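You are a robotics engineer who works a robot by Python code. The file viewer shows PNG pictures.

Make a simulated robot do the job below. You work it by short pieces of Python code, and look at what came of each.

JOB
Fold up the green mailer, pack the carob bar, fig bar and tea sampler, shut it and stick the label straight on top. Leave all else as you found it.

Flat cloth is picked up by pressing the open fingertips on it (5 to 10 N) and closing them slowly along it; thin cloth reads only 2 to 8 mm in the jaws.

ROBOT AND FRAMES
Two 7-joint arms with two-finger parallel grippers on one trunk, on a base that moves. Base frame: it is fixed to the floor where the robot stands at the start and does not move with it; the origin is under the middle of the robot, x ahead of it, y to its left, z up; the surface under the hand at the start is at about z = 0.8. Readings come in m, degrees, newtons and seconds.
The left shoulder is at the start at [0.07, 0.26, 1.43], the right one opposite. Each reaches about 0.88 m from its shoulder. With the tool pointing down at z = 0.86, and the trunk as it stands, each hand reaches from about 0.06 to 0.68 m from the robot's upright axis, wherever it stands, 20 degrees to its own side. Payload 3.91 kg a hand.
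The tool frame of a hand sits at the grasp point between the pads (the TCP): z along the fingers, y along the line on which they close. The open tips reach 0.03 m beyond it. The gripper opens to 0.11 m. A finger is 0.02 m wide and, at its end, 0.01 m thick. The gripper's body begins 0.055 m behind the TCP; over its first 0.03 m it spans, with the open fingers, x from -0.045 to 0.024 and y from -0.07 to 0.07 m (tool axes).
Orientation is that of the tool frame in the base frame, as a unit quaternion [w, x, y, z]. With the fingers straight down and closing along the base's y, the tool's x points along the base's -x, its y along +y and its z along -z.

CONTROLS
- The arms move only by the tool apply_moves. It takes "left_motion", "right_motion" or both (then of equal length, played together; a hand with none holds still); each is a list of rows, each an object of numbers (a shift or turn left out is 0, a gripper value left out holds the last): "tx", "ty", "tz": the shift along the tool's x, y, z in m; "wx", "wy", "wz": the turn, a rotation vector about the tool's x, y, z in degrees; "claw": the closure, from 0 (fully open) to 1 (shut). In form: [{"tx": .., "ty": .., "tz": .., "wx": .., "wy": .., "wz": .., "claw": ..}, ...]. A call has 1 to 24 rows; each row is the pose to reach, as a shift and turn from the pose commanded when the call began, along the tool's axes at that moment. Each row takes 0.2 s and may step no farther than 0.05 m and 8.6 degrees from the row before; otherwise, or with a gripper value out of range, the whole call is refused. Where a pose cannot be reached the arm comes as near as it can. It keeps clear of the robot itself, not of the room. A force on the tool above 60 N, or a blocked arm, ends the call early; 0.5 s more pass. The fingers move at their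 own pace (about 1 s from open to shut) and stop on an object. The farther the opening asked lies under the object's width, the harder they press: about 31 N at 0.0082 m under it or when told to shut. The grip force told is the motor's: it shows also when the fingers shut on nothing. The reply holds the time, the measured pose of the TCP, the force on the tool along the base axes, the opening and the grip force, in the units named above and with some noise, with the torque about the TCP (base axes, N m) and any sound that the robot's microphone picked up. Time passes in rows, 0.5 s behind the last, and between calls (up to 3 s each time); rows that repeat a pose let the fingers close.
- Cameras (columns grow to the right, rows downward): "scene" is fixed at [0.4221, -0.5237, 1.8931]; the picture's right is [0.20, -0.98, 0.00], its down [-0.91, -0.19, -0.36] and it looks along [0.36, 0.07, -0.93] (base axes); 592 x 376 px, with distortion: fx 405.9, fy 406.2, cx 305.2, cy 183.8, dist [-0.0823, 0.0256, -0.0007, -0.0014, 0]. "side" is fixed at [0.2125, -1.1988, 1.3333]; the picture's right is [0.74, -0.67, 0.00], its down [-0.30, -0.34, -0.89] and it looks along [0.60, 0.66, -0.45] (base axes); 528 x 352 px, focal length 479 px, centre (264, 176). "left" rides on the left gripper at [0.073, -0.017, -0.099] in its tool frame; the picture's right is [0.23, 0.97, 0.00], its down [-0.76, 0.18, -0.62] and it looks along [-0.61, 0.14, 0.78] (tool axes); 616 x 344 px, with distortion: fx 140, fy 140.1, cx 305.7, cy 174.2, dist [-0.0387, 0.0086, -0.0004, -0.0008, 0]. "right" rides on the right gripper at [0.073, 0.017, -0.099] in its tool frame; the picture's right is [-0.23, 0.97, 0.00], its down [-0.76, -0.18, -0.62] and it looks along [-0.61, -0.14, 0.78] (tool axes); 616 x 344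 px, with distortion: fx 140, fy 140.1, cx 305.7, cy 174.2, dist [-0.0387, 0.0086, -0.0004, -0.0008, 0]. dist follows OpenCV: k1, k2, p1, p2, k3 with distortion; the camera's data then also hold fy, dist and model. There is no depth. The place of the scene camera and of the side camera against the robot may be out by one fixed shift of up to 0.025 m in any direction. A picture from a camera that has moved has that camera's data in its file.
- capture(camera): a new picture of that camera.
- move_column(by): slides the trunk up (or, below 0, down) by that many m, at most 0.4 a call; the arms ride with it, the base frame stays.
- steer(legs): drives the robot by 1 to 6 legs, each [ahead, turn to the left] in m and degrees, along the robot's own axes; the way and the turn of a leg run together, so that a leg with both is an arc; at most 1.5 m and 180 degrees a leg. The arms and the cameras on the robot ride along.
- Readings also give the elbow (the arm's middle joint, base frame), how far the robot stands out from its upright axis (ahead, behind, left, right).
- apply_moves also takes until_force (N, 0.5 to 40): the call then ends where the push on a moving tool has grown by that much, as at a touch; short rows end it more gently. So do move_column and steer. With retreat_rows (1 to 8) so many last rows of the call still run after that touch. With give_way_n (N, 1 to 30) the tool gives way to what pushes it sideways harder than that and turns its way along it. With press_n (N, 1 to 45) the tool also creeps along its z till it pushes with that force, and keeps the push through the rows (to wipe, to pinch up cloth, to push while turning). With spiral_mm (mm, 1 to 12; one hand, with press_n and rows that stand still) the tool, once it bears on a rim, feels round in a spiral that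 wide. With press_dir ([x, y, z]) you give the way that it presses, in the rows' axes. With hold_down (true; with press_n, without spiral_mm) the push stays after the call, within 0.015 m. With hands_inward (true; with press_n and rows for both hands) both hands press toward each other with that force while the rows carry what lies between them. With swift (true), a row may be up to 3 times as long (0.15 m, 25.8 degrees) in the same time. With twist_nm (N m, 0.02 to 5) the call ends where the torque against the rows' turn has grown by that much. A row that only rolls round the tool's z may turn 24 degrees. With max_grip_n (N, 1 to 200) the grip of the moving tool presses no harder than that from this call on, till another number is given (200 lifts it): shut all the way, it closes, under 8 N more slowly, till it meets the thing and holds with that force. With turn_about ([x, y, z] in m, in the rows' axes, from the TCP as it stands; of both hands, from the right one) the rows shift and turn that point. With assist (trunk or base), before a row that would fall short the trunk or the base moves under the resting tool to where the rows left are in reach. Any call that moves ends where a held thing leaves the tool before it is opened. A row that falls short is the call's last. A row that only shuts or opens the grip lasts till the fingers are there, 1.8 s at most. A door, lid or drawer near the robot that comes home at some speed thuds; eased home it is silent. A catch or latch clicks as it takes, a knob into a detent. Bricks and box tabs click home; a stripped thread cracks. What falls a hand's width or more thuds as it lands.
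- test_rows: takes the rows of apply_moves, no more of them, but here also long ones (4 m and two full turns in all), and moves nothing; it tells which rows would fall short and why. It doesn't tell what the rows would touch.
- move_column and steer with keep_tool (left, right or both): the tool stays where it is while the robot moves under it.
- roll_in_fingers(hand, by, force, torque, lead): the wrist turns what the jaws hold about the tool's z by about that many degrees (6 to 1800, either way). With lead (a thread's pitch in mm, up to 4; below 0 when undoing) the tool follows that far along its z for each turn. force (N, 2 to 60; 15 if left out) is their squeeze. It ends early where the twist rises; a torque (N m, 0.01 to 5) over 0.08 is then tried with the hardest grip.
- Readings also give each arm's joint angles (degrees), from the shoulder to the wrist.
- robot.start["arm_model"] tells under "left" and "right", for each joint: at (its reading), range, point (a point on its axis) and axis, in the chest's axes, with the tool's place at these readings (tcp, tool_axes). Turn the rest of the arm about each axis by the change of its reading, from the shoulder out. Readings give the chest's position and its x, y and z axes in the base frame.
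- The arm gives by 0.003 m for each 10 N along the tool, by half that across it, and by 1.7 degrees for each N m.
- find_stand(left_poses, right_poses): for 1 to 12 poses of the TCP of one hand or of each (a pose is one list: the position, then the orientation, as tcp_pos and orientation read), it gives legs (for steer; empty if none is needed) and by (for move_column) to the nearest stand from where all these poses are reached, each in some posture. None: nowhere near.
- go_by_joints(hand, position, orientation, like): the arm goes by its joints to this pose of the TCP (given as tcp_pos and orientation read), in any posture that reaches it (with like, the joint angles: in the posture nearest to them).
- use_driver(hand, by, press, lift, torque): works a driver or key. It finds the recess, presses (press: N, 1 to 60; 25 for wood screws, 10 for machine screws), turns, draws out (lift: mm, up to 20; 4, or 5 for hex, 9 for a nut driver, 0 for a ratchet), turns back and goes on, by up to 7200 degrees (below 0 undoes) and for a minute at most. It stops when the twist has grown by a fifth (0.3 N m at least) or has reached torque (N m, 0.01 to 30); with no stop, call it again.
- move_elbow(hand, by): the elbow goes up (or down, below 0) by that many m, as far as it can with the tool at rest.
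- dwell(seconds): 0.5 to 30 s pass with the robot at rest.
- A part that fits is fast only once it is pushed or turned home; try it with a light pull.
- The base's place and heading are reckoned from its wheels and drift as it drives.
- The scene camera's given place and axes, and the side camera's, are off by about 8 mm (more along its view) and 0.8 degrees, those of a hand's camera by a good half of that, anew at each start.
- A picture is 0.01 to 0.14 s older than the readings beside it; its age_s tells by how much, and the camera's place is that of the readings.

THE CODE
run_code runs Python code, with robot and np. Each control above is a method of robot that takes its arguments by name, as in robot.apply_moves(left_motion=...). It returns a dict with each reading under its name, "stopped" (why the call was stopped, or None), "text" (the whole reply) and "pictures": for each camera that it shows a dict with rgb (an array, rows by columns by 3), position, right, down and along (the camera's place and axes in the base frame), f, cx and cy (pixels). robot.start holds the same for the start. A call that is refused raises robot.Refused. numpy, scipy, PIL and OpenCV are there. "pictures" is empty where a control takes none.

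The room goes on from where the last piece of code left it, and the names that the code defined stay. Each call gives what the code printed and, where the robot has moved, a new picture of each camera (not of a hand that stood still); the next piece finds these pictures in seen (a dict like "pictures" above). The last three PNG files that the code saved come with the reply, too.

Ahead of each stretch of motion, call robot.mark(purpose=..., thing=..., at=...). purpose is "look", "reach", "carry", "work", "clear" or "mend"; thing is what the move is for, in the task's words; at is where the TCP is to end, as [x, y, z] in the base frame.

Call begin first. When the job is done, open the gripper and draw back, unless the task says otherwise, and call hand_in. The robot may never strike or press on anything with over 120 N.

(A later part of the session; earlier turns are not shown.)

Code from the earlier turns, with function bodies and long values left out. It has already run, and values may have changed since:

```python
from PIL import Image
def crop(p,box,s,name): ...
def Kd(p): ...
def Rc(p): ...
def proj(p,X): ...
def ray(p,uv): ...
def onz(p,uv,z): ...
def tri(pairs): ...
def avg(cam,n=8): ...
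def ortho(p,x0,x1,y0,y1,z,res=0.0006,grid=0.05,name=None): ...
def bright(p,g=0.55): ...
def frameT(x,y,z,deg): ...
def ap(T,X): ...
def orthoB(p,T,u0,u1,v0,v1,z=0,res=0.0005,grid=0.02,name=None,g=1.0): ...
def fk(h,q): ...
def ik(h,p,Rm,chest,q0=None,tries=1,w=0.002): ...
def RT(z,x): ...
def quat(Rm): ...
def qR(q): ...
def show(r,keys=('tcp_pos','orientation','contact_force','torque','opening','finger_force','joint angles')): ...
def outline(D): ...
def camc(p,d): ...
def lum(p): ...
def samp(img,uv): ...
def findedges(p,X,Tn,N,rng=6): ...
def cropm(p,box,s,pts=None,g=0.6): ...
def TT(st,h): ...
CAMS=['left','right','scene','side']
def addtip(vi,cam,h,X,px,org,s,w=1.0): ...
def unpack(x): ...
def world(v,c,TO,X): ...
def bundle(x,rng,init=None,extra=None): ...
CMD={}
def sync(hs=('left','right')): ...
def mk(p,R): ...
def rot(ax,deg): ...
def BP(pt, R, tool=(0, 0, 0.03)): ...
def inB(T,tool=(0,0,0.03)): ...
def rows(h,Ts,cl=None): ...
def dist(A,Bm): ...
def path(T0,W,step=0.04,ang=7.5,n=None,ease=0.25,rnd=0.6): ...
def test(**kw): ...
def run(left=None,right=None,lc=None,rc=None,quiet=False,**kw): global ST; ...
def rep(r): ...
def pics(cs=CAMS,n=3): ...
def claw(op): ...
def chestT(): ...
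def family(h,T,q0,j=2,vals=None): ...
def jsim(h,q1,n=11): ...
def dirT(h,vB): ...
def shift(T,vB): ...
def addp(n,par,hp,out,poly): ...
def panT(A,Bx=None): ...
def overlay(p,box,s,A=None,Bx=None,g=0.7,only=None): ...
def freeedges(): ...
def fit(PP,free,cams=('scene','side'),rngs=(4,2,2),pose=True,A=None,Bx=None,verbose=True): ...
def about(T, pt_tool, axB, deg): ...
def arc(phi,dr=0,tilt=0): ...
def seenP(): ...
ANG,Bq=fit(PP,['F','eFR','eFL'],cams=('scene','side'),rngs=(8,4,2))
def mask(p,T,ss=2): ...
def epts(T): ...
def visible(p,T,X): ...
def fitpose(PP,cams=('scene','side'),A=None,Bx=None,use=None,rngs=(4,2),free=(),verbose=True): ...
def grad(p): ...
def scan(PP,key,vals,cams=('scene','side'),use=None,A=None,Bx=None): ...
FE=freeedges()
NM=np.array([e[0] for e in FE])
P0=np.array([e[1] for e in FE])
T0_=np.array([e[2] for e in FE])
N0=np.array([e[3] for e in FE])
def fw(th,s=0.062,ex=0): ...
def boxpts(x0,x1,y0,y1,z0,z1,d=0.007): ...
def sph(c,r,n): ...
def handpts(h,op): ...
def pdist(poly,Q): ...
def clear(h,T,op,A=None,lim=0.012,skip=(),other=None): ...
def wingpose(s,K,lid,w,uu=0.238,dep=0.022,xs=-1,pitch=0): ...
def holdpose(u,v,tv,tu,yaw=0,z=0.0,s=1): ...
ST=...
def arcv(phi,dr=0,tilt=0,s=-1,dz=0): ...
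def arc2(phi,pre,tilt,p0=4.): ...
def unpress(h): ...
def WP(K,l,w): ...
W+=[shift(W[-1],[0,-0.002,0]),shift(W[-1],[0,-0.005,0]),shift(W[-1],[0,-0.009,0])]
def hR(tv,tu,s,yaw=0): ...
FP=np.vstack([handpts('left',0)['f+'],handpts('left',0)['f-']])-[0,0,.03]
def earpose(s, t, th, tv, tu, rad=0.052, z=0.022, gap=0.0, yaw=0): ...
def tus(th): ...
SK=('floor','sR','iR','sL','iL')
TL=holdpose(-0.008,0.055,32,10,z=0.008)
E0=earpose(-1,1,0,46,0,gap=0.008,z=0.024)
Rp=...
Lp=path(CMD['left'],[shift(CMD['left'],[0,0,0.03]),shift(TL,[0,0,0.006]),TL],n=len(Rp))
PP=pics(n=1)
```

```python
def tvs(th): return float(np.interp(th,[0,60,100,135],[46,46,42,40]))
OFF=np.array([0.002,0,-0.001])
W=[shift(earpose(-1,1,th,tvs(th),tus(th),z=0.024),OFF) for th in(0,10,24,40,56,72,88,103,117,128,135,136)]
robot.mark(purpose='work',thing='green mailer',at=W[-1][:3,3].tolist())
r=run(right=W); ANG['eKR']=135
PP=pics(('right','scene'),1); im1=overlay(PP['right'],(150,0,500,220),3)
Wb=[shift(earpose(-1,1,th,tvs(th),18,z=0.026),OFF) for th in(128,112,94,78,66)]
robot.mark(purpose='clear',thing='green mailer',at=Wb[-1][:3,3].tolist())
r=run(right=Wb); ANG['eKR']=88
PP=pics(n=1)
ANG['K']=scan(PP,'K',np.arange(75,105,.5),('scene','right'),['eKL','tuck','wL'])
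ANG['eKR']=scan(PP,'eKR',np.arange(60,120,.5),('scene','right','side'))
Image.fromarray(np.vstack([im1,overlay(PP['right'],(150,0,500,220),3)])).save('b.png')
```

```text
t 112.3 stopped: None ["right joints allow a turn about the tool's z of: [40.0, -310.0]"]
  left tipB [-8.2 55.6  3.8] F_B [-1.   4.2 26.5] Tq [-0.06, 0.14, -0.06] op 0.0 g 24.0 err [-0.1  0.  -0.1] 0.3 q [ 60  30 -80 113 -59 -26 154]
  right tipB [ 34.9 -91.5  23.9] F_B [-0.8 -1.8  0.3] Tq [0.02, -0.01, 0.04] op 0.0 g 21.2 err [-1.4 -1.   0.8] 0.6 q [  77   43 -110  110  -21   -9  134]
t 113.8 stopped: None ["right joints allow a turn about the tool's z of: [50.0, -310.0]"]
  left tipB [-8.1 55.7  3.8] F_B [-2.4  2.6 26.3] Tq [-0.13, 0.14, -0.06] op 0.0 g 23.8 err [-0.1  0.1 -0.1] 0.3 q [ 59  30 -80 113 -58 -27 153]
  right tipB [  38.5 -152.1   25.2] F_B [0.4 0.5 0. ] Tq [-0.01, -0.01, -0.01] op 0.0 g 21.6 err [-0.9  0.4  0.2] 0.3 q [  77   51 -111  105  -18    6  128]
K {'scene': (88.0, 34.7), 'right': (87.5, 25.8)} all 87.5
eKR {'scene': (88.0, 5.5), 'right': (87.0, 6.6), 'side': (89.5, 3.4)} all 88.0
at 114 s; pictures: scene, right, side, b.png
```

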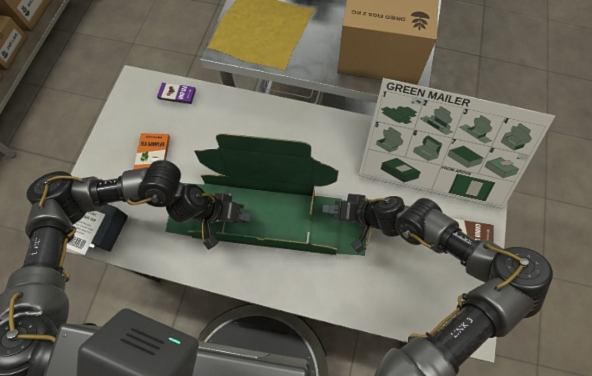

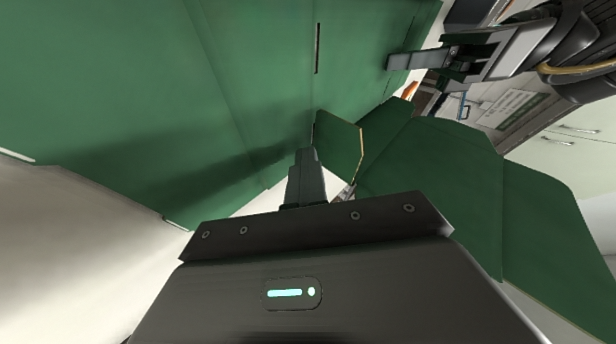

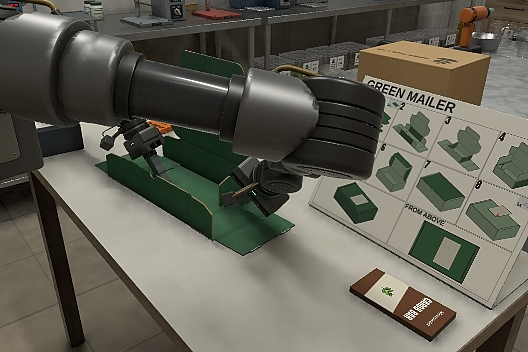

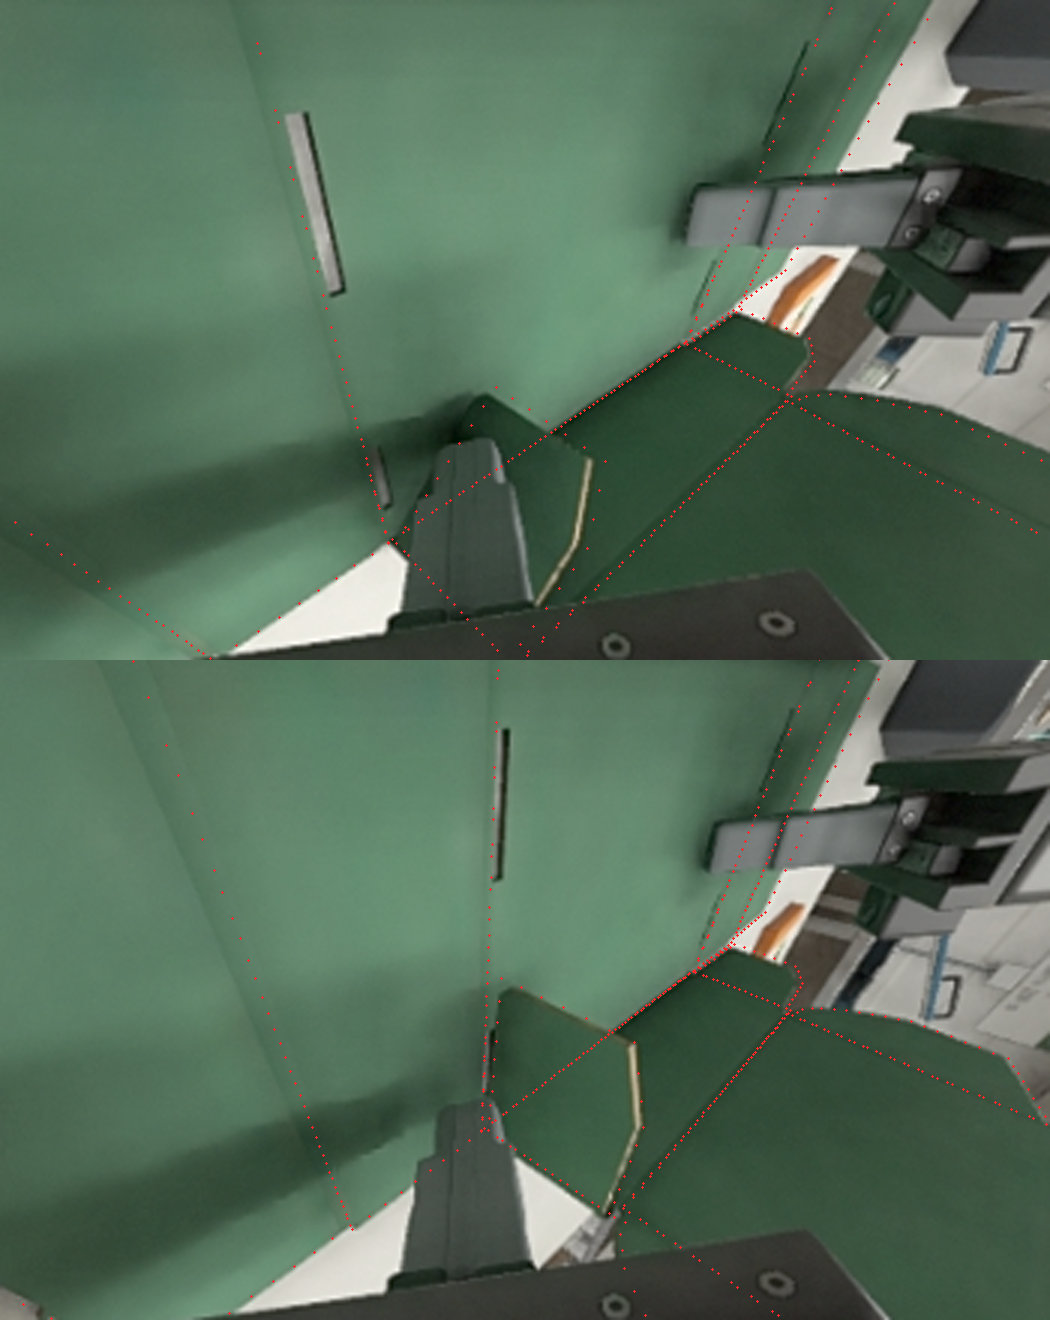

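```python
F0=shift(earpose(-1,-1,0,35,5,gap=0.007,z=0.024),OFF)
Rp=path(CMD['right'],[BP([-0.02,-0.205,0.04],hR(40,12,-1)),BP([-0.08,-0.22,0.04],hR(37,7,-1)),BP([-0.106,-0.20,0.03],hR(35,5,-1)),F0],step=0.028)
print(len(Rp),[clear('right',a,0,skip=SK) for a in Rp])
W=[shift(earpose(-1,-1,th,35,5,z=0.024),OFF) for th in(0,10,24,40,56,72,88,103,117,128,135,136)]
Wb=[shift(earpose(-1,-1,th,35,5,z=0.026),OFF) for th in(128,112,94,78,66)]
t=test(right=Rp+W)
if 'every row' in t['text']:
    robot.mark(purpose='reach',thing='green mailer',at=F0[:3,3].tolist())
    r=run(right=Rp)
    robot.mark(purpose='work',thing='green mailer',at=W[-1][:3,3].tolist())
    r=run(right=W); ANG['eFR']=134
    PP=pics(('right','scene'),1); im1=overlay(PP['right'],(150,0,500,220),3)
    robot.mark(purpose='clear',thing='green mailer',at=Wb[-1][:3,3].tolist())
    r=run(right=Wb); ANG['eFR']=88
    PP=pics(n=1)
    ANG['eFR']=scan(PP,'eFR',np.arange(60,120,.5),('scene','right'))
    scan(PP,'F',np.arange(85,100,.5),('side','right'),['F'])
    Image.fromarray(np.vstack([im1,overlay(PP['right'],(150,0,500,220),3)])).save('b.png')
```

```text
9 [[], [], [], [], [], [('f+', 'eFR', 12)], [('f+', 'eFR', 9), ('f-', 'eFR', 11)], [('f+', 'eFR', 10), ('f-', 'eFR', 10)], [('f+', 'eFR', 7), ('f-', 'eFR', 6)]]
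every row is in reach
t 116.2 stopped: None ["right joints allow a turn about the tool's z of: [30.0, -310.0]"]
  left tipB [-8.1 55.7  3.8] F_B [-2.2  3.2 26.9] Tq [-0.14, 0.14, -0.04] op 0.0 g 24.3 err [-0.1  0.1 -0.1] 0.3 q [ 59  30 -80 112 -58 -27 153]
  right tipB [ -97.5 -171.    21.6] F_B [-0.3  0.1  0.7] Tq [0.01, -0.01, -0.03] op 0.0 g 21.5 err [-0.5  0.3 -1.4] 0.5 q [  80   58 -115  128  -32   -9  142]
t 118.9 stopped: None ["right joints allow a turn about the tool's z of: [20.0, -330.0]"]
  left tipB [-7.8 55.7  3.7] F_B [-1.3  3.8 26.9] Tq [-0.09, 0.13, -0.06] op 0.0 g 23.9 err [ 0.2  0.1 -0.1] 0.1 q [ 59  30 -80 112 -58 -27 153]
  right tipB [-30.9 -93.7  24. ] F_B [ 0.8 -2.1 -0.2] Tq [-0.05, -0.05, 0.03] op 0.0 g 21.0 err [-0.4 -1.3  1. ] 0.5 q [  82   42 -112  117  -33   -8  151]
t 120.3 stopped: None ["right joints allow a turn about the tool's z of: [30.0, -320.0]"]
  left tipB [-7.8 55.7  3.8] F_B [-1.5  2.7 26.8] Tq [-0.09, 0.12, -0.01] op 0.0 g 24.0 err [ 0.2  0.1 -0.1] 0.2 q [ 59  30 -80 112 -58 -27 153]
  right tipB [ -37.7 -155.1   24.9] F_B [-0.5 -1.   0.5] Tq [-0.04, 0.0, -0.01] op 0.0 g 22.0 err [-2.2 -2.6 -0.2] 0.6 q [  82   50 -113  117  -33   -3  144]
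eFR {'scene': (87.5, 7.8), 'right': (90.0, 6.1)} all 87.0
F {'side': (88.5, 13.5), 'right': (89.5, 13.0)} all 89.5
at 120 s; pictures: scene, right, side, b.png
```

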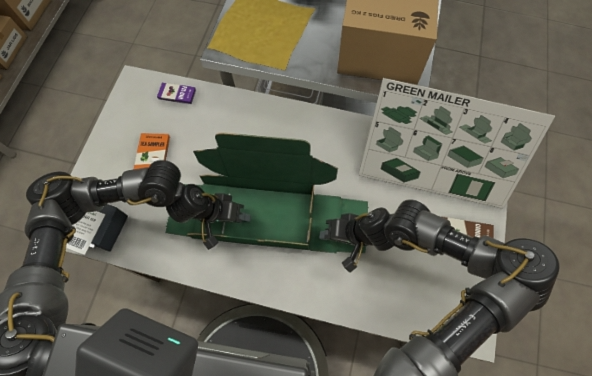

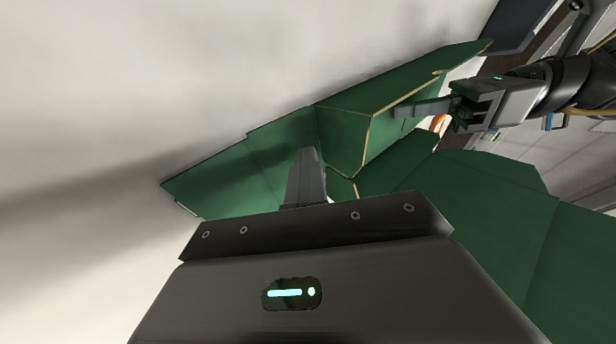

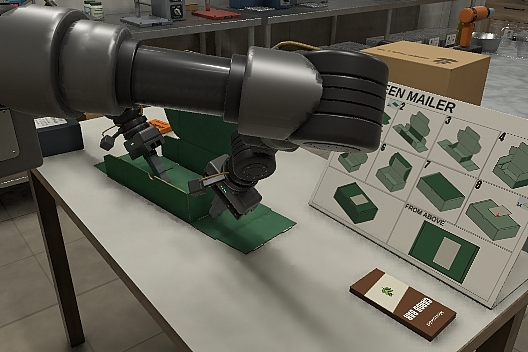

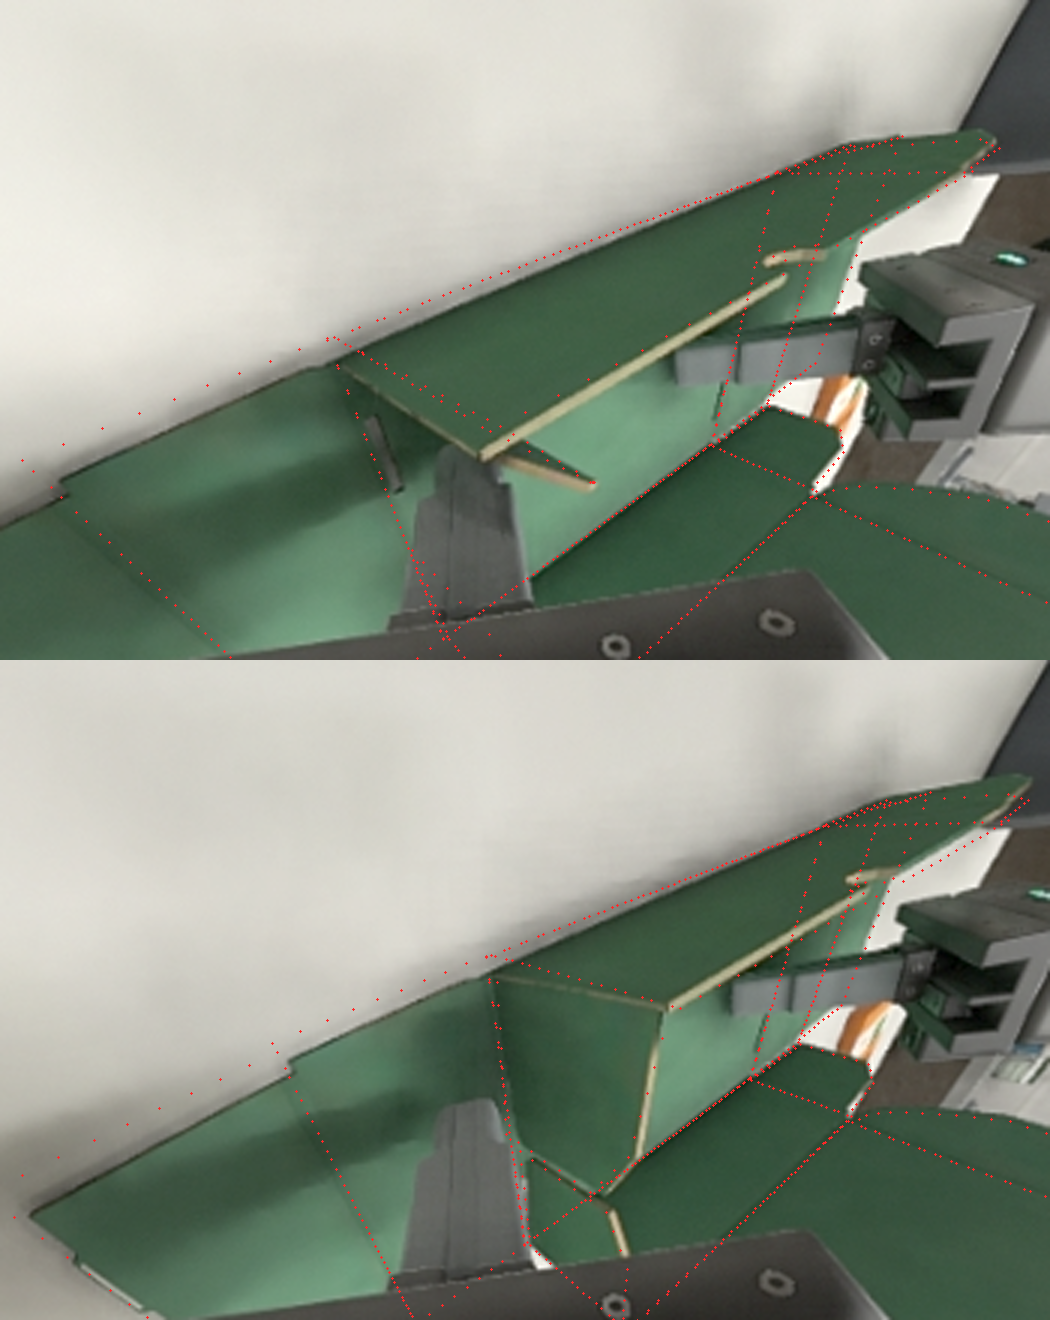

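```python
PP=pics(n=2); ANG.update(F=91,K=88,eFR=88,eKR=88)
for c in(('left',),('right',),('scene','side'),('left','right')): A2,Bq=fitpose(PP,c,use=['iR','iL','sR','sL'],rngs=(8,4,2))
A2,Bq=fitpose(PP,CAMS,use=['iR','iL','sR','sL'],rngs=(8,4,2))
Image.fromarray(overlay(PP['right'],(130,0,500,240),3,ANG,Bq)).save('b.png')
Image.fromarray(overlay(PP['left'],(0,0,616,344),2,ANG,Bq)).save('c.png')
```

```text
('left',) shift [ 1.84 -0.24  1.03] {} med 0.59 mean -0.28 [19]
('right',) shift [1.62 2.52 1.36] {} med 0.83 mean 0.7 [28]
('scene', 'side') shift [ 2.05 -1.03  1.06] {} med 0.58 mean -0.51 [30, 37]
('left', 'right') shift [1.58 0.75 1.21] {} med 1.06 mean 0.47 [18, 32]
['left', 'right', 'scene', 'side'] shift [ 1.95 -0.37  1.1 ] {} med 0.89 mean -0.29 [18, 30, 30, 38]
at 120 s; pictures: b.png, c.png
```

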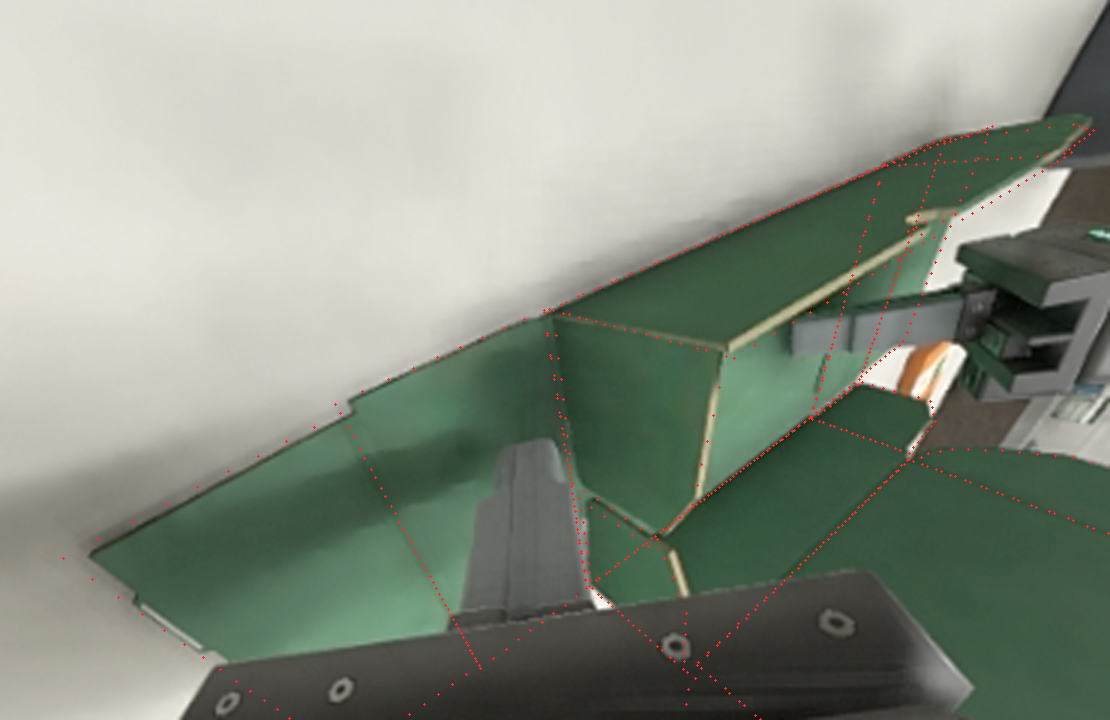

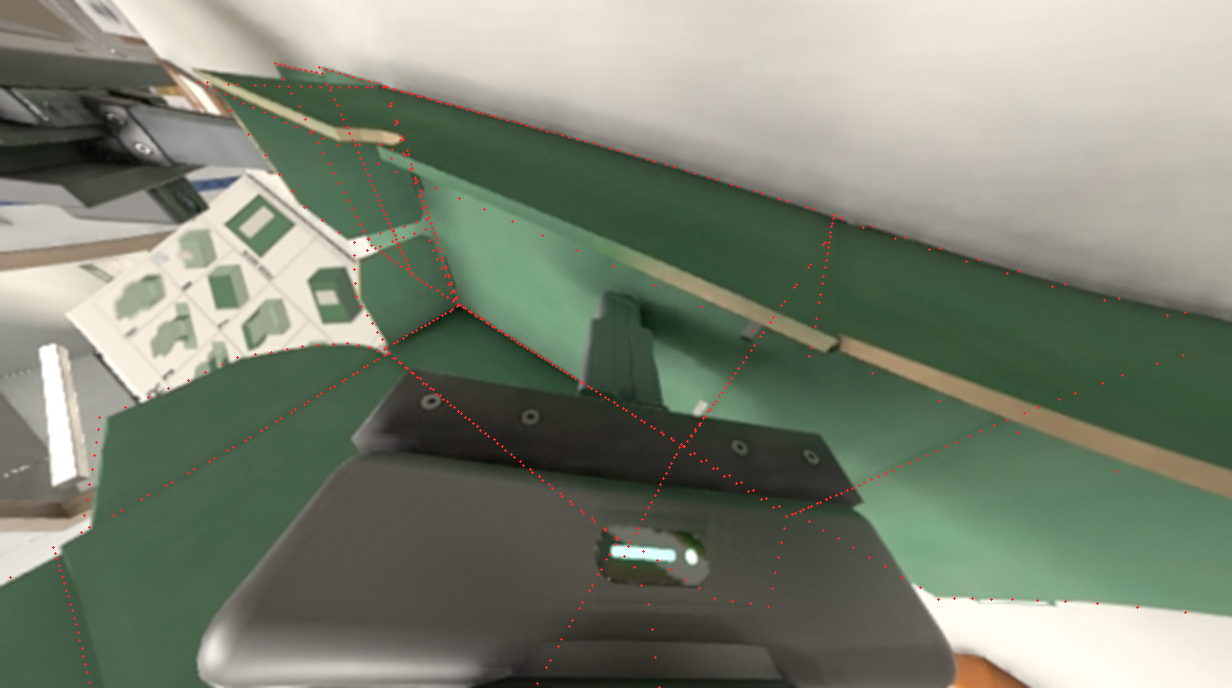

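```python
B=Bq.copy()
def sidepose(s,w,z,tilt,ty,u=-0.004): return BP([u,s*w,z],hR(tilt,0,s),(0,-s*ty,0.03))
def flap(al,ph,sd):
    a=np.radians(al);b=np.radians(al+ph); sp=np.radians(al+ph/2)
    p=np.array([0.1215,0])+0.075*np.array([np.cos(a),np.sin(a)])+0.0045*np.array([np.cos(sp),np.sin(sp)])+sd*np.array([np.cos(b),np.sin(b)])
    return p+0.002*np.array([np.sin(b),-np.cos(b)])
H0=sidepose(-1,0.281,0.008,-1,0.01)
Rp=path(CMD['right'],[sidepose(-1,0.25,0.025,12,0.01),H0],step=0.03)
chk=[sidepose(-1,*flap(a,p,0.058),t,0.01) for a,p,t in((0,45,8),(45,50,8),(90,55,5))]+[BP([-0.004,-0.10,0.05],hR(0,0,-1)),BP([-0.004,-0.118,0.02],hR(0,0,-1))]
t=test(right=Rp+[sidepose(-1,0.275,-0.005,-1,0.01)]+chk)
if 'every row' in t['text']:
    robot.mark(purpose='reach',thing='green mailer',at=H0[:3,3].tolist())
    r=run(right=Rp)
    PP=pics(('right',),2)
    orthoB(PP['right'],B,-0.09,0.09,-0.32,-0.11,res=0.0002,grid=0.01,g=0.8,name='a.png')
    print(inB(TT(ST,'right'),(0,.01,.03))*1000)
```

```text
right hand would fall short: row 10, 11 (row 10: joint 5, 7 at its end (1 is at the shoulder); short by 0.035 m and 1.0 degrees; another posture of the arm reaches the last pose; with assist the robot looks for a place from which the rows are in reach)
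at 120 s; pictures: scene, side
```

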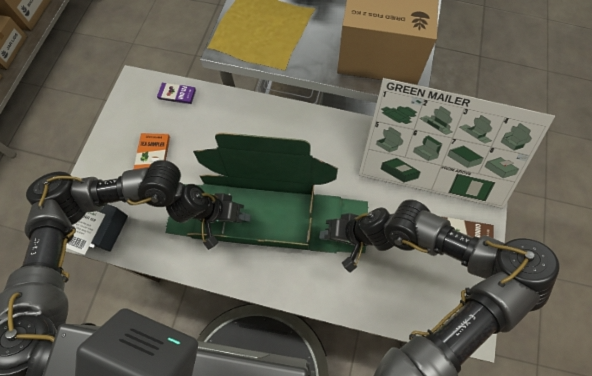

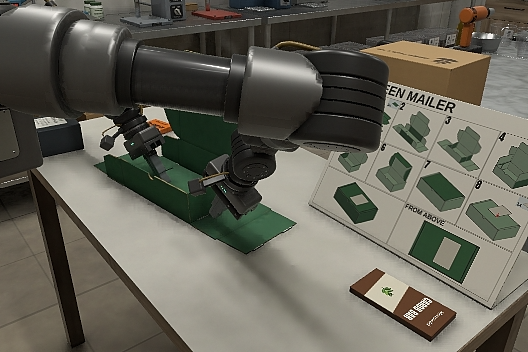

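```python
for cz in(1.33,1.38,1.42):
    ch=chestT(); ch[2,3]=cz; q=np.array([70,25,-105,90,-50,0,140.]); print(cz)
    for T in [CMD['right'],H0]+chk:
        q,e,m=ik('right',T[:3,3],T[:3,:3],ch,q0=q,tries=1,w=.05); print('  ',q.round(0),round(e,1),round(m))
    T=TT(ST,'left'); print('  L',ik('left',T[:3,3],T[:3,:3],ch,q0=ST['left_joint angles'],w=.05))
```

```text
1.33
   [  61.   46. -103.  101.  -31.   -3.  130.] 0.0 42
   [  74.   37. -113.   91.  -59.  -14.  140.] 0.0 25
   [  76.   40. -109.   96.  -57.   -9.  140.] 0.0 27
   [  83.   34. -106.  106.  -65.   -7.  157.] 0.0 15
   [  83.   17. -105.  101.  -69.   -9.  169.] 0.0 3
   [  78.   14. -110.   93.  -67.  -13.  165.] 0.0 7
   [  75.   16. -112.   90.  -64.  -14.  160.] 0.0 12
  L (array([ 48.4978,  28.5983, -85.3462,  96.385 , -40.189 , -25.6212, 131.4642]), np.float64(0.04989849683538589), np.float64(40.53575266815011))
1.38
   [  57.   43. -105.   93.  -26.   -1.  125.] 0.0 42
   [  69.   34. -114.   83.  -53.  -14.  135.] 0.0 31
   [  70.   38. -110.   89.  -51.   -9.  135.] 0.0 33
   [  77.   33. -107.  100.  -61.  -11.  151.] 0.0 21
   [  77.   17. -106.   95.  -66.  -13.  164.] 0.0 8
   [  72.   13. -111.   86.  -63.  -15.  159.] 0.0 13
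   [  69.   14. -113.   82.  -59.  -16.  154.] 0.0 18
  L (array([ 45.5918,  26.3448, -88.6972,  87.7287, -32.8559, -22.0711, 124.7059]), np.float64(0.06428573061561255), np.float64(47.29412825469055))
1.42
   [  53.   39. -106.   85.  -23.    2.  122.] 0.0 41
   [  64.   32. -115.   75.  -49.  -13.  131.] 0.0 32
   [  66.   35. -111.   82.  -47.   -9.  132.] 0.0 36
   [  73.   31. -108.   95.  -57.  -12.  147.] 0.0 25
   [  73.   16. -107.   90.  -63.  -15.  159.] 0.0 13
   [  68.   12. -112.   79.  -60.  -16.  154.] 0.0 18
   [  65.   13. -114.   74.  -55.  -16.  149.] 0.0 23
  L (array([ 43.5744,  23.7679, -91.3979,  79.6899, -27.6641, -18.0765, 120.4704]), np.float64(0.07433100009375568), np.float64(46.76790352769943))
at 120 s; pictures: none, as the robot has not moved
```

```python
robot.mark(purpose='reach',thing='green mailer',at=H0[:3,3].tolist())
ST=robot.move_column(by=0.2,keep_tool='both'); rep(ST); print(ST['chest position']); sync(['right'])
Rp=path(CMD['right'],[sidepose(-1,0.25,0.025,12,0.01),H0],step=0.03)
t=test(right=Rp+[sidepose(-1,0.275,-0.005,-1,0.01)]+chk)
if 'every row' in t['text']:
    r=run(right=Rp)
    PP=pics(('right',),1)
    orthoB(PP['right'],B,-0.09,0.09,-0.32,-0.11,res=0.0002,grid=0.01,g=0.8,name='a.png')
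    print(inB(TT(ST,'right'),(0,.01,.03))*1000)
```

```text
t 124.0 stopped: None []
  left tipB [-8.6 56.2  3.7] F_B [-3.6  4.3 26.8] Tq [-0.06, 0.18, -0.07] op 0.0 g 24.4 err [ 0.4  0.1 -0.1] 0.3 q [ 42  24 -87  81 -31 -20 119]
  right tipB [ -42.5 -152.1   25.6] F_B [ 0.1 -0.2  0.1] Tq [0.01, 0.0, 0.0] op 0.0 g 21.5 err [-2.1 -0.6  0.6] 0.5 q [  60   38 -118   88  -15    3  128]
[0.2445, -0.3704, 1.4103]
every row is in reach
t 125.7 stopped: None ["right joints allow a turn about the tool's z of: [50.0, -320.0]"]
  left tipB [-8.6 56.2  3.7] F_B [-2.   3.8 26.2] Tq [-0.08, 0.2, -0.06] op 0.0 g 23.7 err [ 0.4  0.1 -0.1] 0.2 q [ 42  24 -87  81 -31 -20 119]
  right tipB [  -2.9 -290.9    7.4] F_B [ 0.4  0.7 -0.8] Tq [0.01, 0.0, 0.02] op 0.0 g 21.1 err [ 1.  -0.  -0.8] 0.4 q [  69   31 -123   78  -45  -10  136]
[  -2.8818 -280.8545    7.2814]
at 126 s; pictures: scene, right, side, a.png
```

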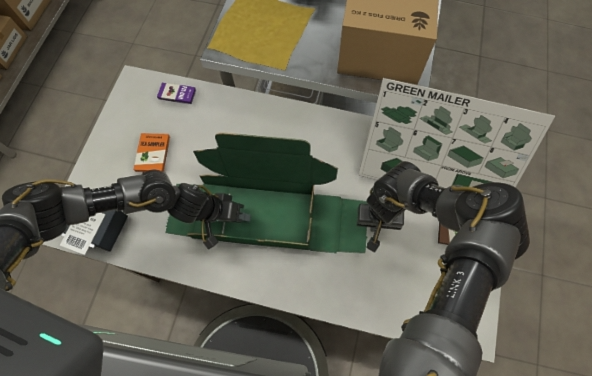

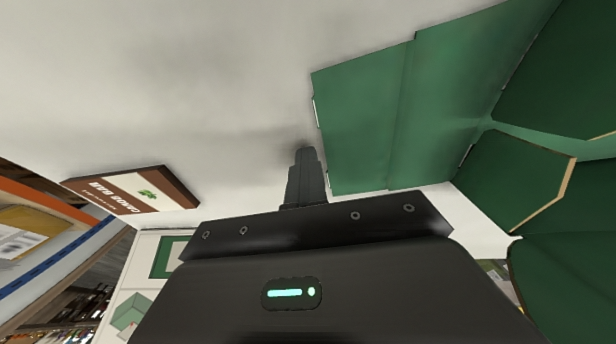

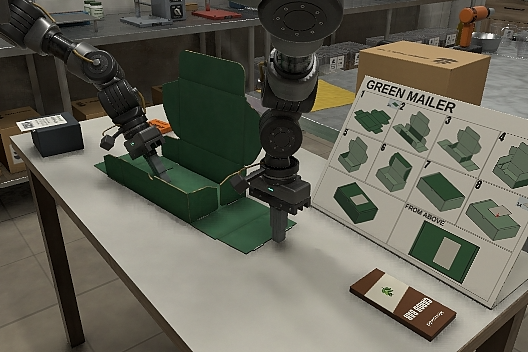

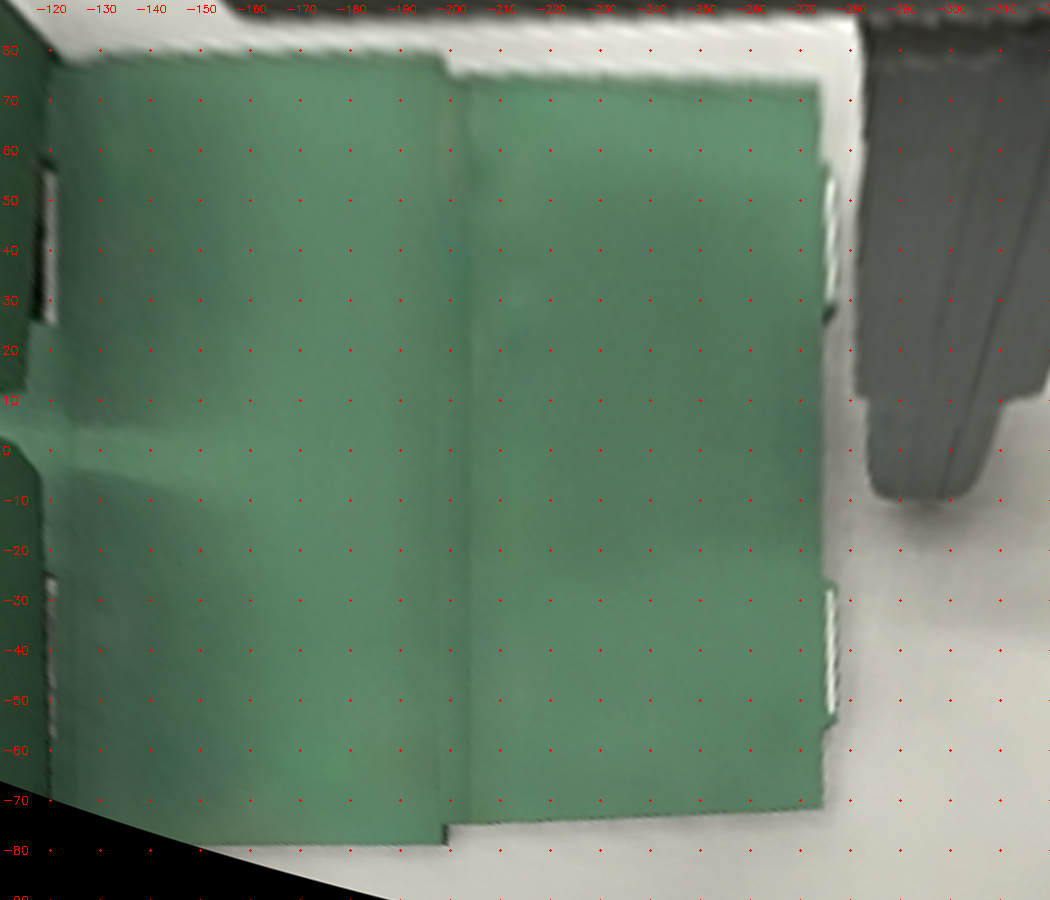

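```python
robot.mark(purpose='reach',thing='green mailer',at=sidepose(-1,0.274,-0.001,-1,0.01)[:3,3].tolist())
W=[sidepose(-1,w,z,-1,0.01) for w,z in((0.279,0.005),(0.277,0.001),(0.276,-0.002),(0.275,-0.004),(0.2725,-0.004),(0.270,-0.004),(0.2685,-0.004),(0.2685,-0.004))]
r=run(right=W)
print(inB(TT(ST,'right'),(0,.01,.03))*1000)
PP=pics(('right',),1); Image.fromarray(cropm(PP['right'],(270,110,370,190),9)).save('a.png')
```

```text
t 127.4 stopped: None ["right joints allow a turn about the tool's z of: [260.0, -320.0]"]
  left tipB [-8.6 56.2  3.7] F_B [-3.5  3.2 25.1] Tq [-0.08, 0.19, -0.03] op 0.0 g 24.2 err [ 0.3 -0.  -0.1] 0.2 q [ 42  24 -87  81 -31 -20 119]
  right tipB [  -4.1 -285.4   -1.8] F_B [-0.4 -8.  10.6] Tq [-0.17, -0.03, 0.02] op 0.0 g 21.9 err [-0.1 -6.8  2. ] 0.3 q [  68   29 -122   76  -45  -10  136]
[  -4.0421 -275.4164   -2.0133]
at 127 s; pictures: scene, right, side, a.png
```

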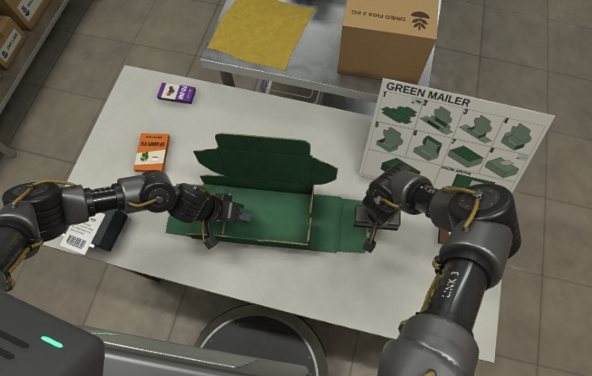

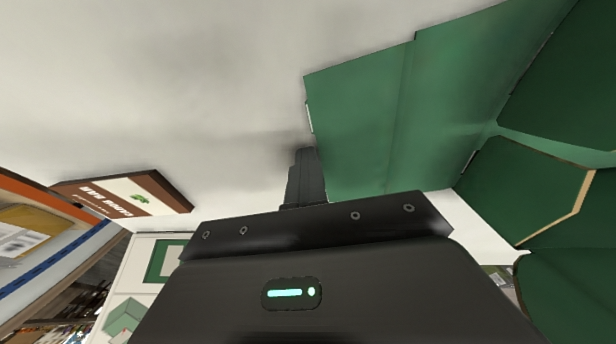

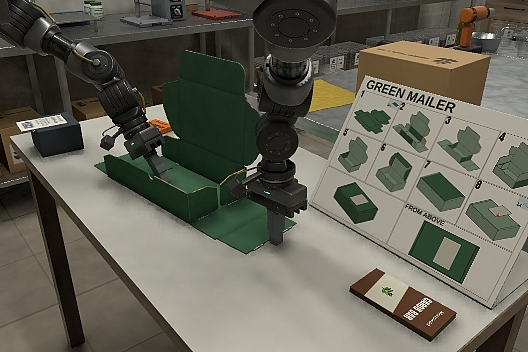

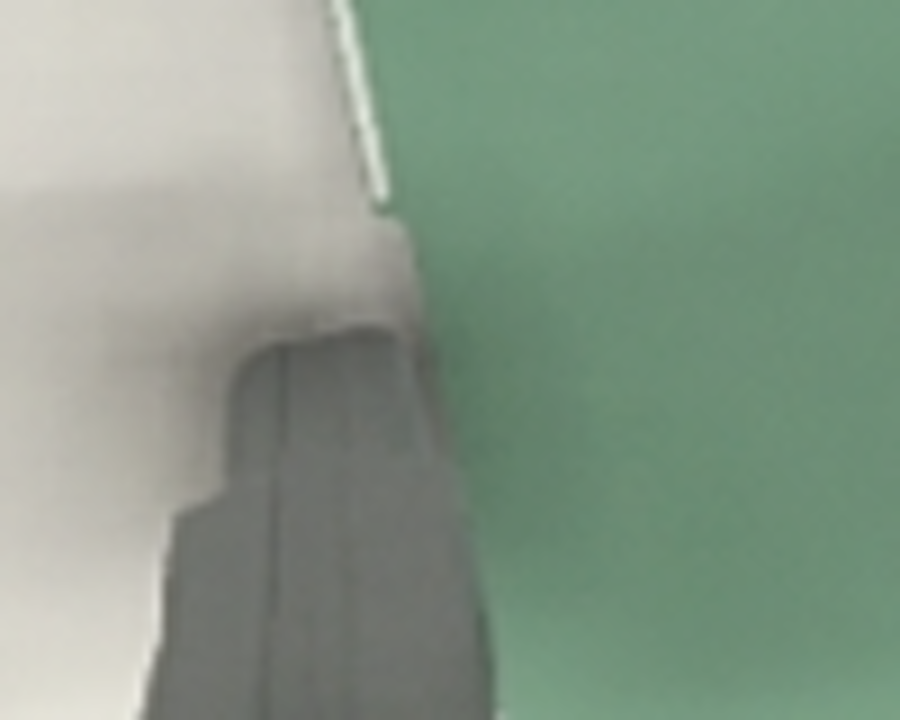

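```python
def arc3(s,ph,pre,tilt,R=0.074,wc=0.2):
    a=np.radians(ph); return sidepose(s,wc+(R-pre)*np.cos(a)-0.0,(R-pre*0.3)*np.sin(a)-0.002,tilt,0.01)
W=[sidepose(-1,0.2655,-0.004,-1,0.01),sidepose(-1,0.263,-0.004,-1,0.01),sidepose(-1,0.2628,-0.0035,-1,0.01)]
W+=[arc3(-1,ph,pre,t) for ph,pre,t in((6,0.010,1),(15,0.009,4),(25,0.009,7),(34,0.009,9),(42,0.009,10))]
print([(inB(w,(0,.01,.03))*1000).round(0) for w in W])
robot.mark(purpose='work',thing='green mailer',at=W[-1][:3,3].tolist())
r=run(right=W)
print(inB(TT(ST,'right'),(0,.01,.03))*1000)
```

```text
[array([  -4., -265.,   -4.]), array([  -4., -263.,   -4.]), array([  -4., -263.,   -4.]), array([  -4., -264.,    5.]), array([  -4., -263.,   16.]), array([  -4., -259.,   28.]), array([  -4., -254.,   38.]), array([  -4., -248.,   46.])]
t 129.5 stopped: None ["right joints allow a turn about the tool's z of: [50.0, -320.0]"]
  left tipB [-8.6 56.2  3.7] F_B [-2.6  4.7 25.5] Tq [-0.03, 0.2, -0.02] op 0.0 g 24.1 err [ 0.4 -0.  -0.1] 0.2 q [ 42  24 -87  81 -31 -20 119]
  right tipB [  -4.1 -263.1   43.8] F_B [ 0.4 -6.3  2.7] Tq [-0.16, 0.04, 0.08] op 0.0 g 21.6 err [-0.1 -4.6 -0.1] 0.7 q [  71   36 -119   84  -42   -4  135]
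[  -4.057  -253.2003   45.4412]
at 129 s; pictures: scene, right, side
```

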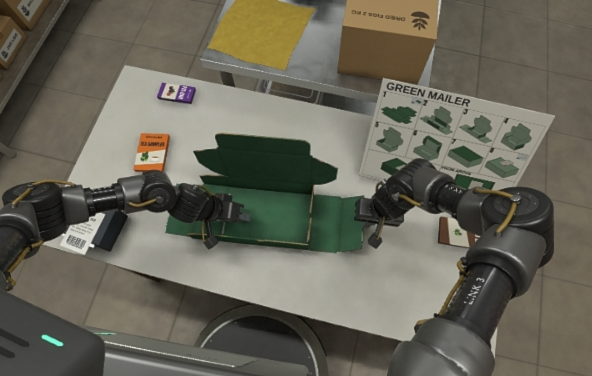

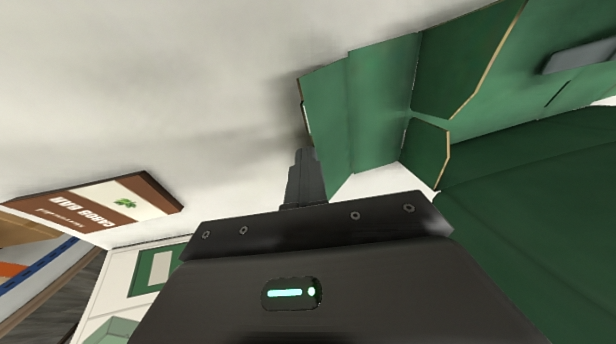

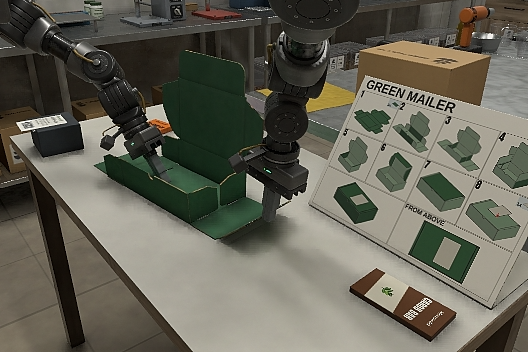

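```python
def rollpose(s,al,ph,sd,tilt,op,pre=0.002,u=-0.004):
    b=np.radians(al+ph); p=flap(al,ph,sd)+pre*np.array([-np.sin(b),np.cos(b)])
    ty=op/2+(0.01 if al+ph<=180 else 0.0)
    return sidepose(s,p[0],p[1],tilt,ty,u)
SEQ2=[(4,46,.071,10,0,.005),(12,48,.067,10,0,.004),(22,48,.062,9,0,.003),(34,48,.057,8,0,.003),(46,48,.055,7,0.0,.002),(58,48,.055,5,0.012,.002),(69,49,.055,4,0.028,.002),(79,51,.055,2,0.044,.002),(87,55,.055,1,0.058,.002),(90,63,.055,0,0.066,.002),(90,73,.055,0,0.07,.002),(90,83,.055,0,0.07,.002)]
W=[rollpose(-1,*a) for a in SEQ2]; C=[claw(a[4]) for a in SEQ2]
print([(inB(w,(0,.01+a[4]/2,.03))*1000).round(0)[1:] for w,a in zip(W,SEQ2)])
print([clear('right',w,a[4],dict(ANG,sR=a[0],iR=a[1]),skip=(('f+','iR'),),other=('left',TT(ST,'left'),0)) for w,a in zip(W,SEQ2)])
t=test(right=W)
if 'every row' in t['text']:
    robot.mark(purpose='work',thing='green mailer',at=W[-1][:3,3].tolist())
    r=run(right=W,rc=C); ANG.update(sR=90,iR=83)
    PP=pics(n=1); Image.fromarray(overlay(PP['side'],(90,90,300,260),5)).save('a.png');Image.fromarray(overlay(PP['left'],(60,20,360,220),4)).save('b.png')
```

```text
[array([-244.,   64.]), array([-230.,   77.]), array([-214.,   90.]), array([-193.,  102.]), array([-171.,  113.]), array([-147.,  121.]), array([-122.,  123.]), array([-99., 120.]), array([-80., 113.]), array([-70., 104.]), array([-66.,  95.]), array([-64.,  85.])]
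[[('f-', 'iR', 4)], [('f-', 'iR', 4)], [('f-', 'iR', 5)], [('f-', 'iR', 7)], [('f-', 'iR', 8)], [], [], [], [], [], [], []]
every row is in reach
t 132.8 stopped: None ["right joints allow a turn about the tool's z of: [20.0, -340.0]"]
  left tipB [-8.6 56.2  3.8] F_B [-3.9  4.2 25.5] Tq [-0.08, 0.21, -0.03] op 0.0 g 24.2 err [ 0.4  0.1 -0.1] 0.4 q [ 42  24 -87  81 -31 -20 119]
  right tipB [  -3.1 -109.6   85.4] F_B [-1.7  1.   1.4] Tq [0.05, 0.05, 0.01] op 0.0699 g 0.1 err [ 0.8 -0.8  0.3] 0.4 q [  75   14 -116   87  -59  -13  161]
at 133 s; pictures: scene, right, side, a.png, b.png
```

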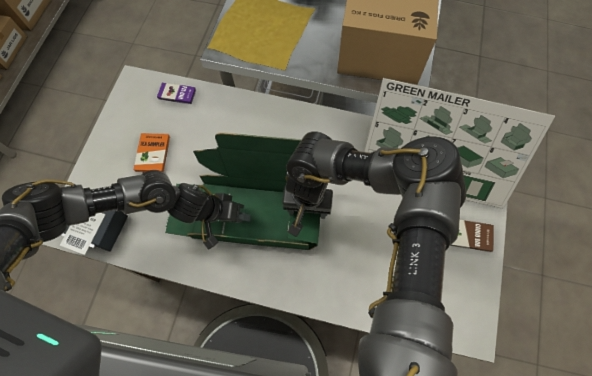

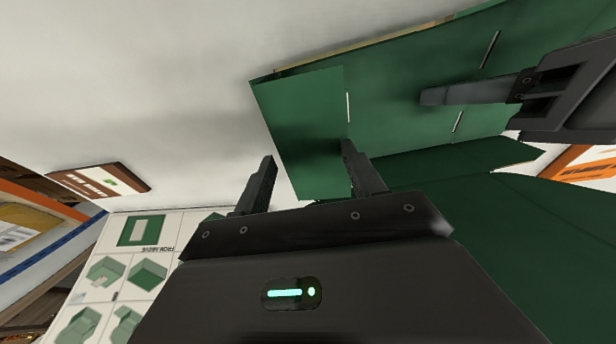

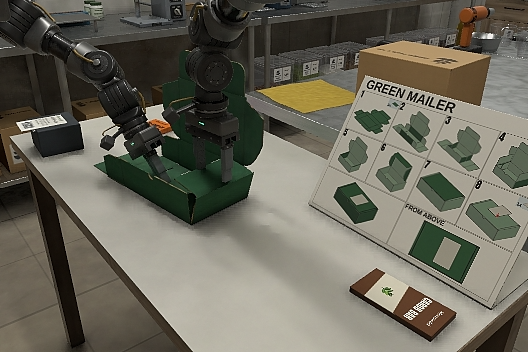

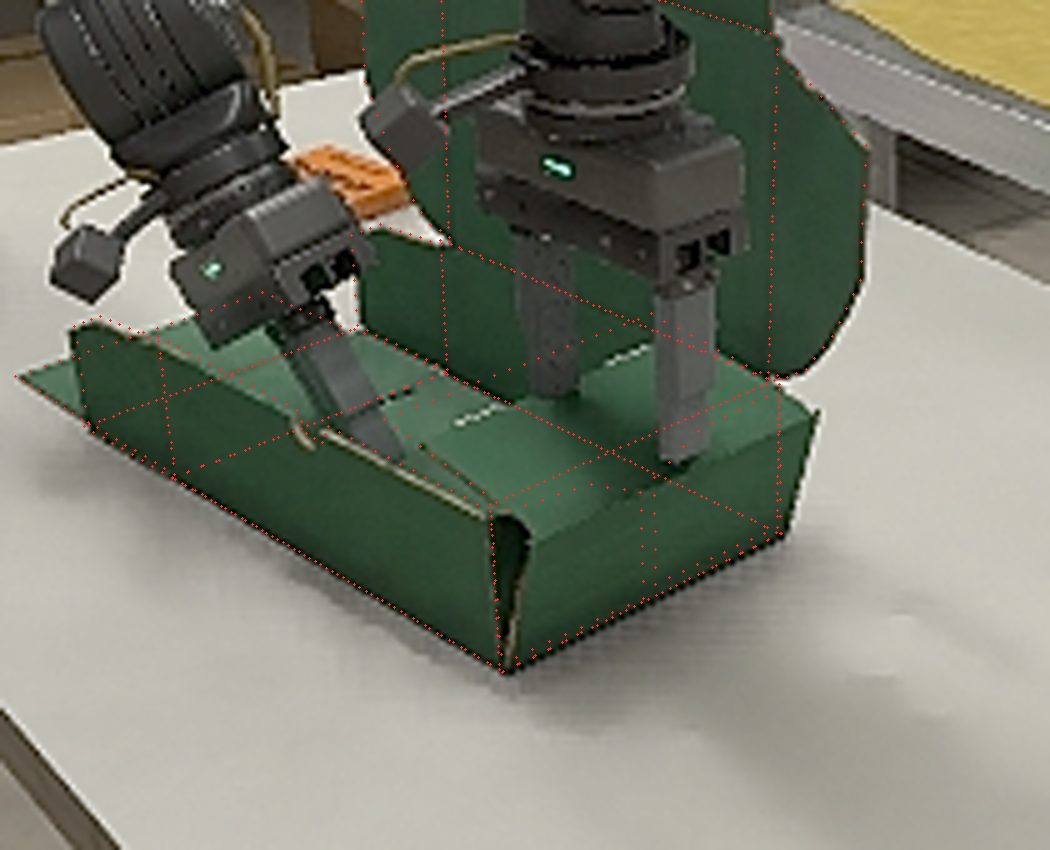

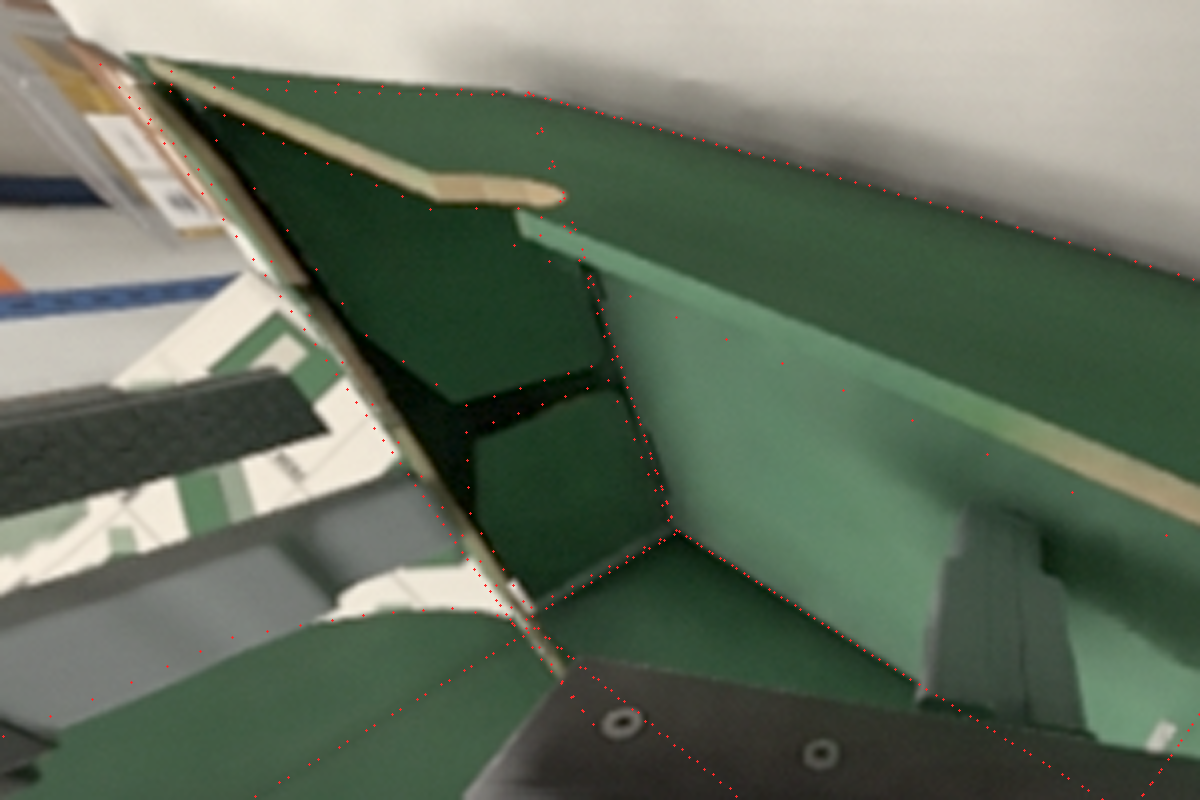

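```python
def refit():
    global FE,NM,P0,T0_,N0
    FE=freeedges(); NM=np.array([e[0] for e in FE]); P0=np.array([e[1] for e in FE]); T0_=np.array([e[2] for e in FE]); N0=np.array([e[3] for e in FE])
best=[]
import io,contextlib
for ph in(90,95,100,105):
    A=dict(ANG,iR=ph); print(ph,end=' '); scan(PP,'sR',np.arange(65,95,.5),('side','right','left'),['iR','sR'],A=A)
A=dict(ANG,sR=76,iR=98)
Image.fromarray(overlay(PP['side'],(150,130,280,240),8,A)).save('a.png');Image.fromarray(overlay(PP['right'],(200,20,440,230),5,A)).save('b.png')
```

```text
90 sR {'side': (69.0, 16.8), 'right': (74.5, 25.4), 'left': (94.5, 18.8)} all 74.5
95 sR {'side': (69.0, 21.4), 'right': (75.5, 27.0), 'left': (81.5, 22.6)} all 75.0
100 sR {'side': (69.0, 26.1), 'right': (75.0, 27.7), 'left': (73.0, 22.1)} all 74.0
105 sR {'side': (69.0, 23.2), 'right': (75.0, 27.9), 'left': (69.5, 28.1)} all 70.0
at 133 s; pictures: a.png, b.png
```

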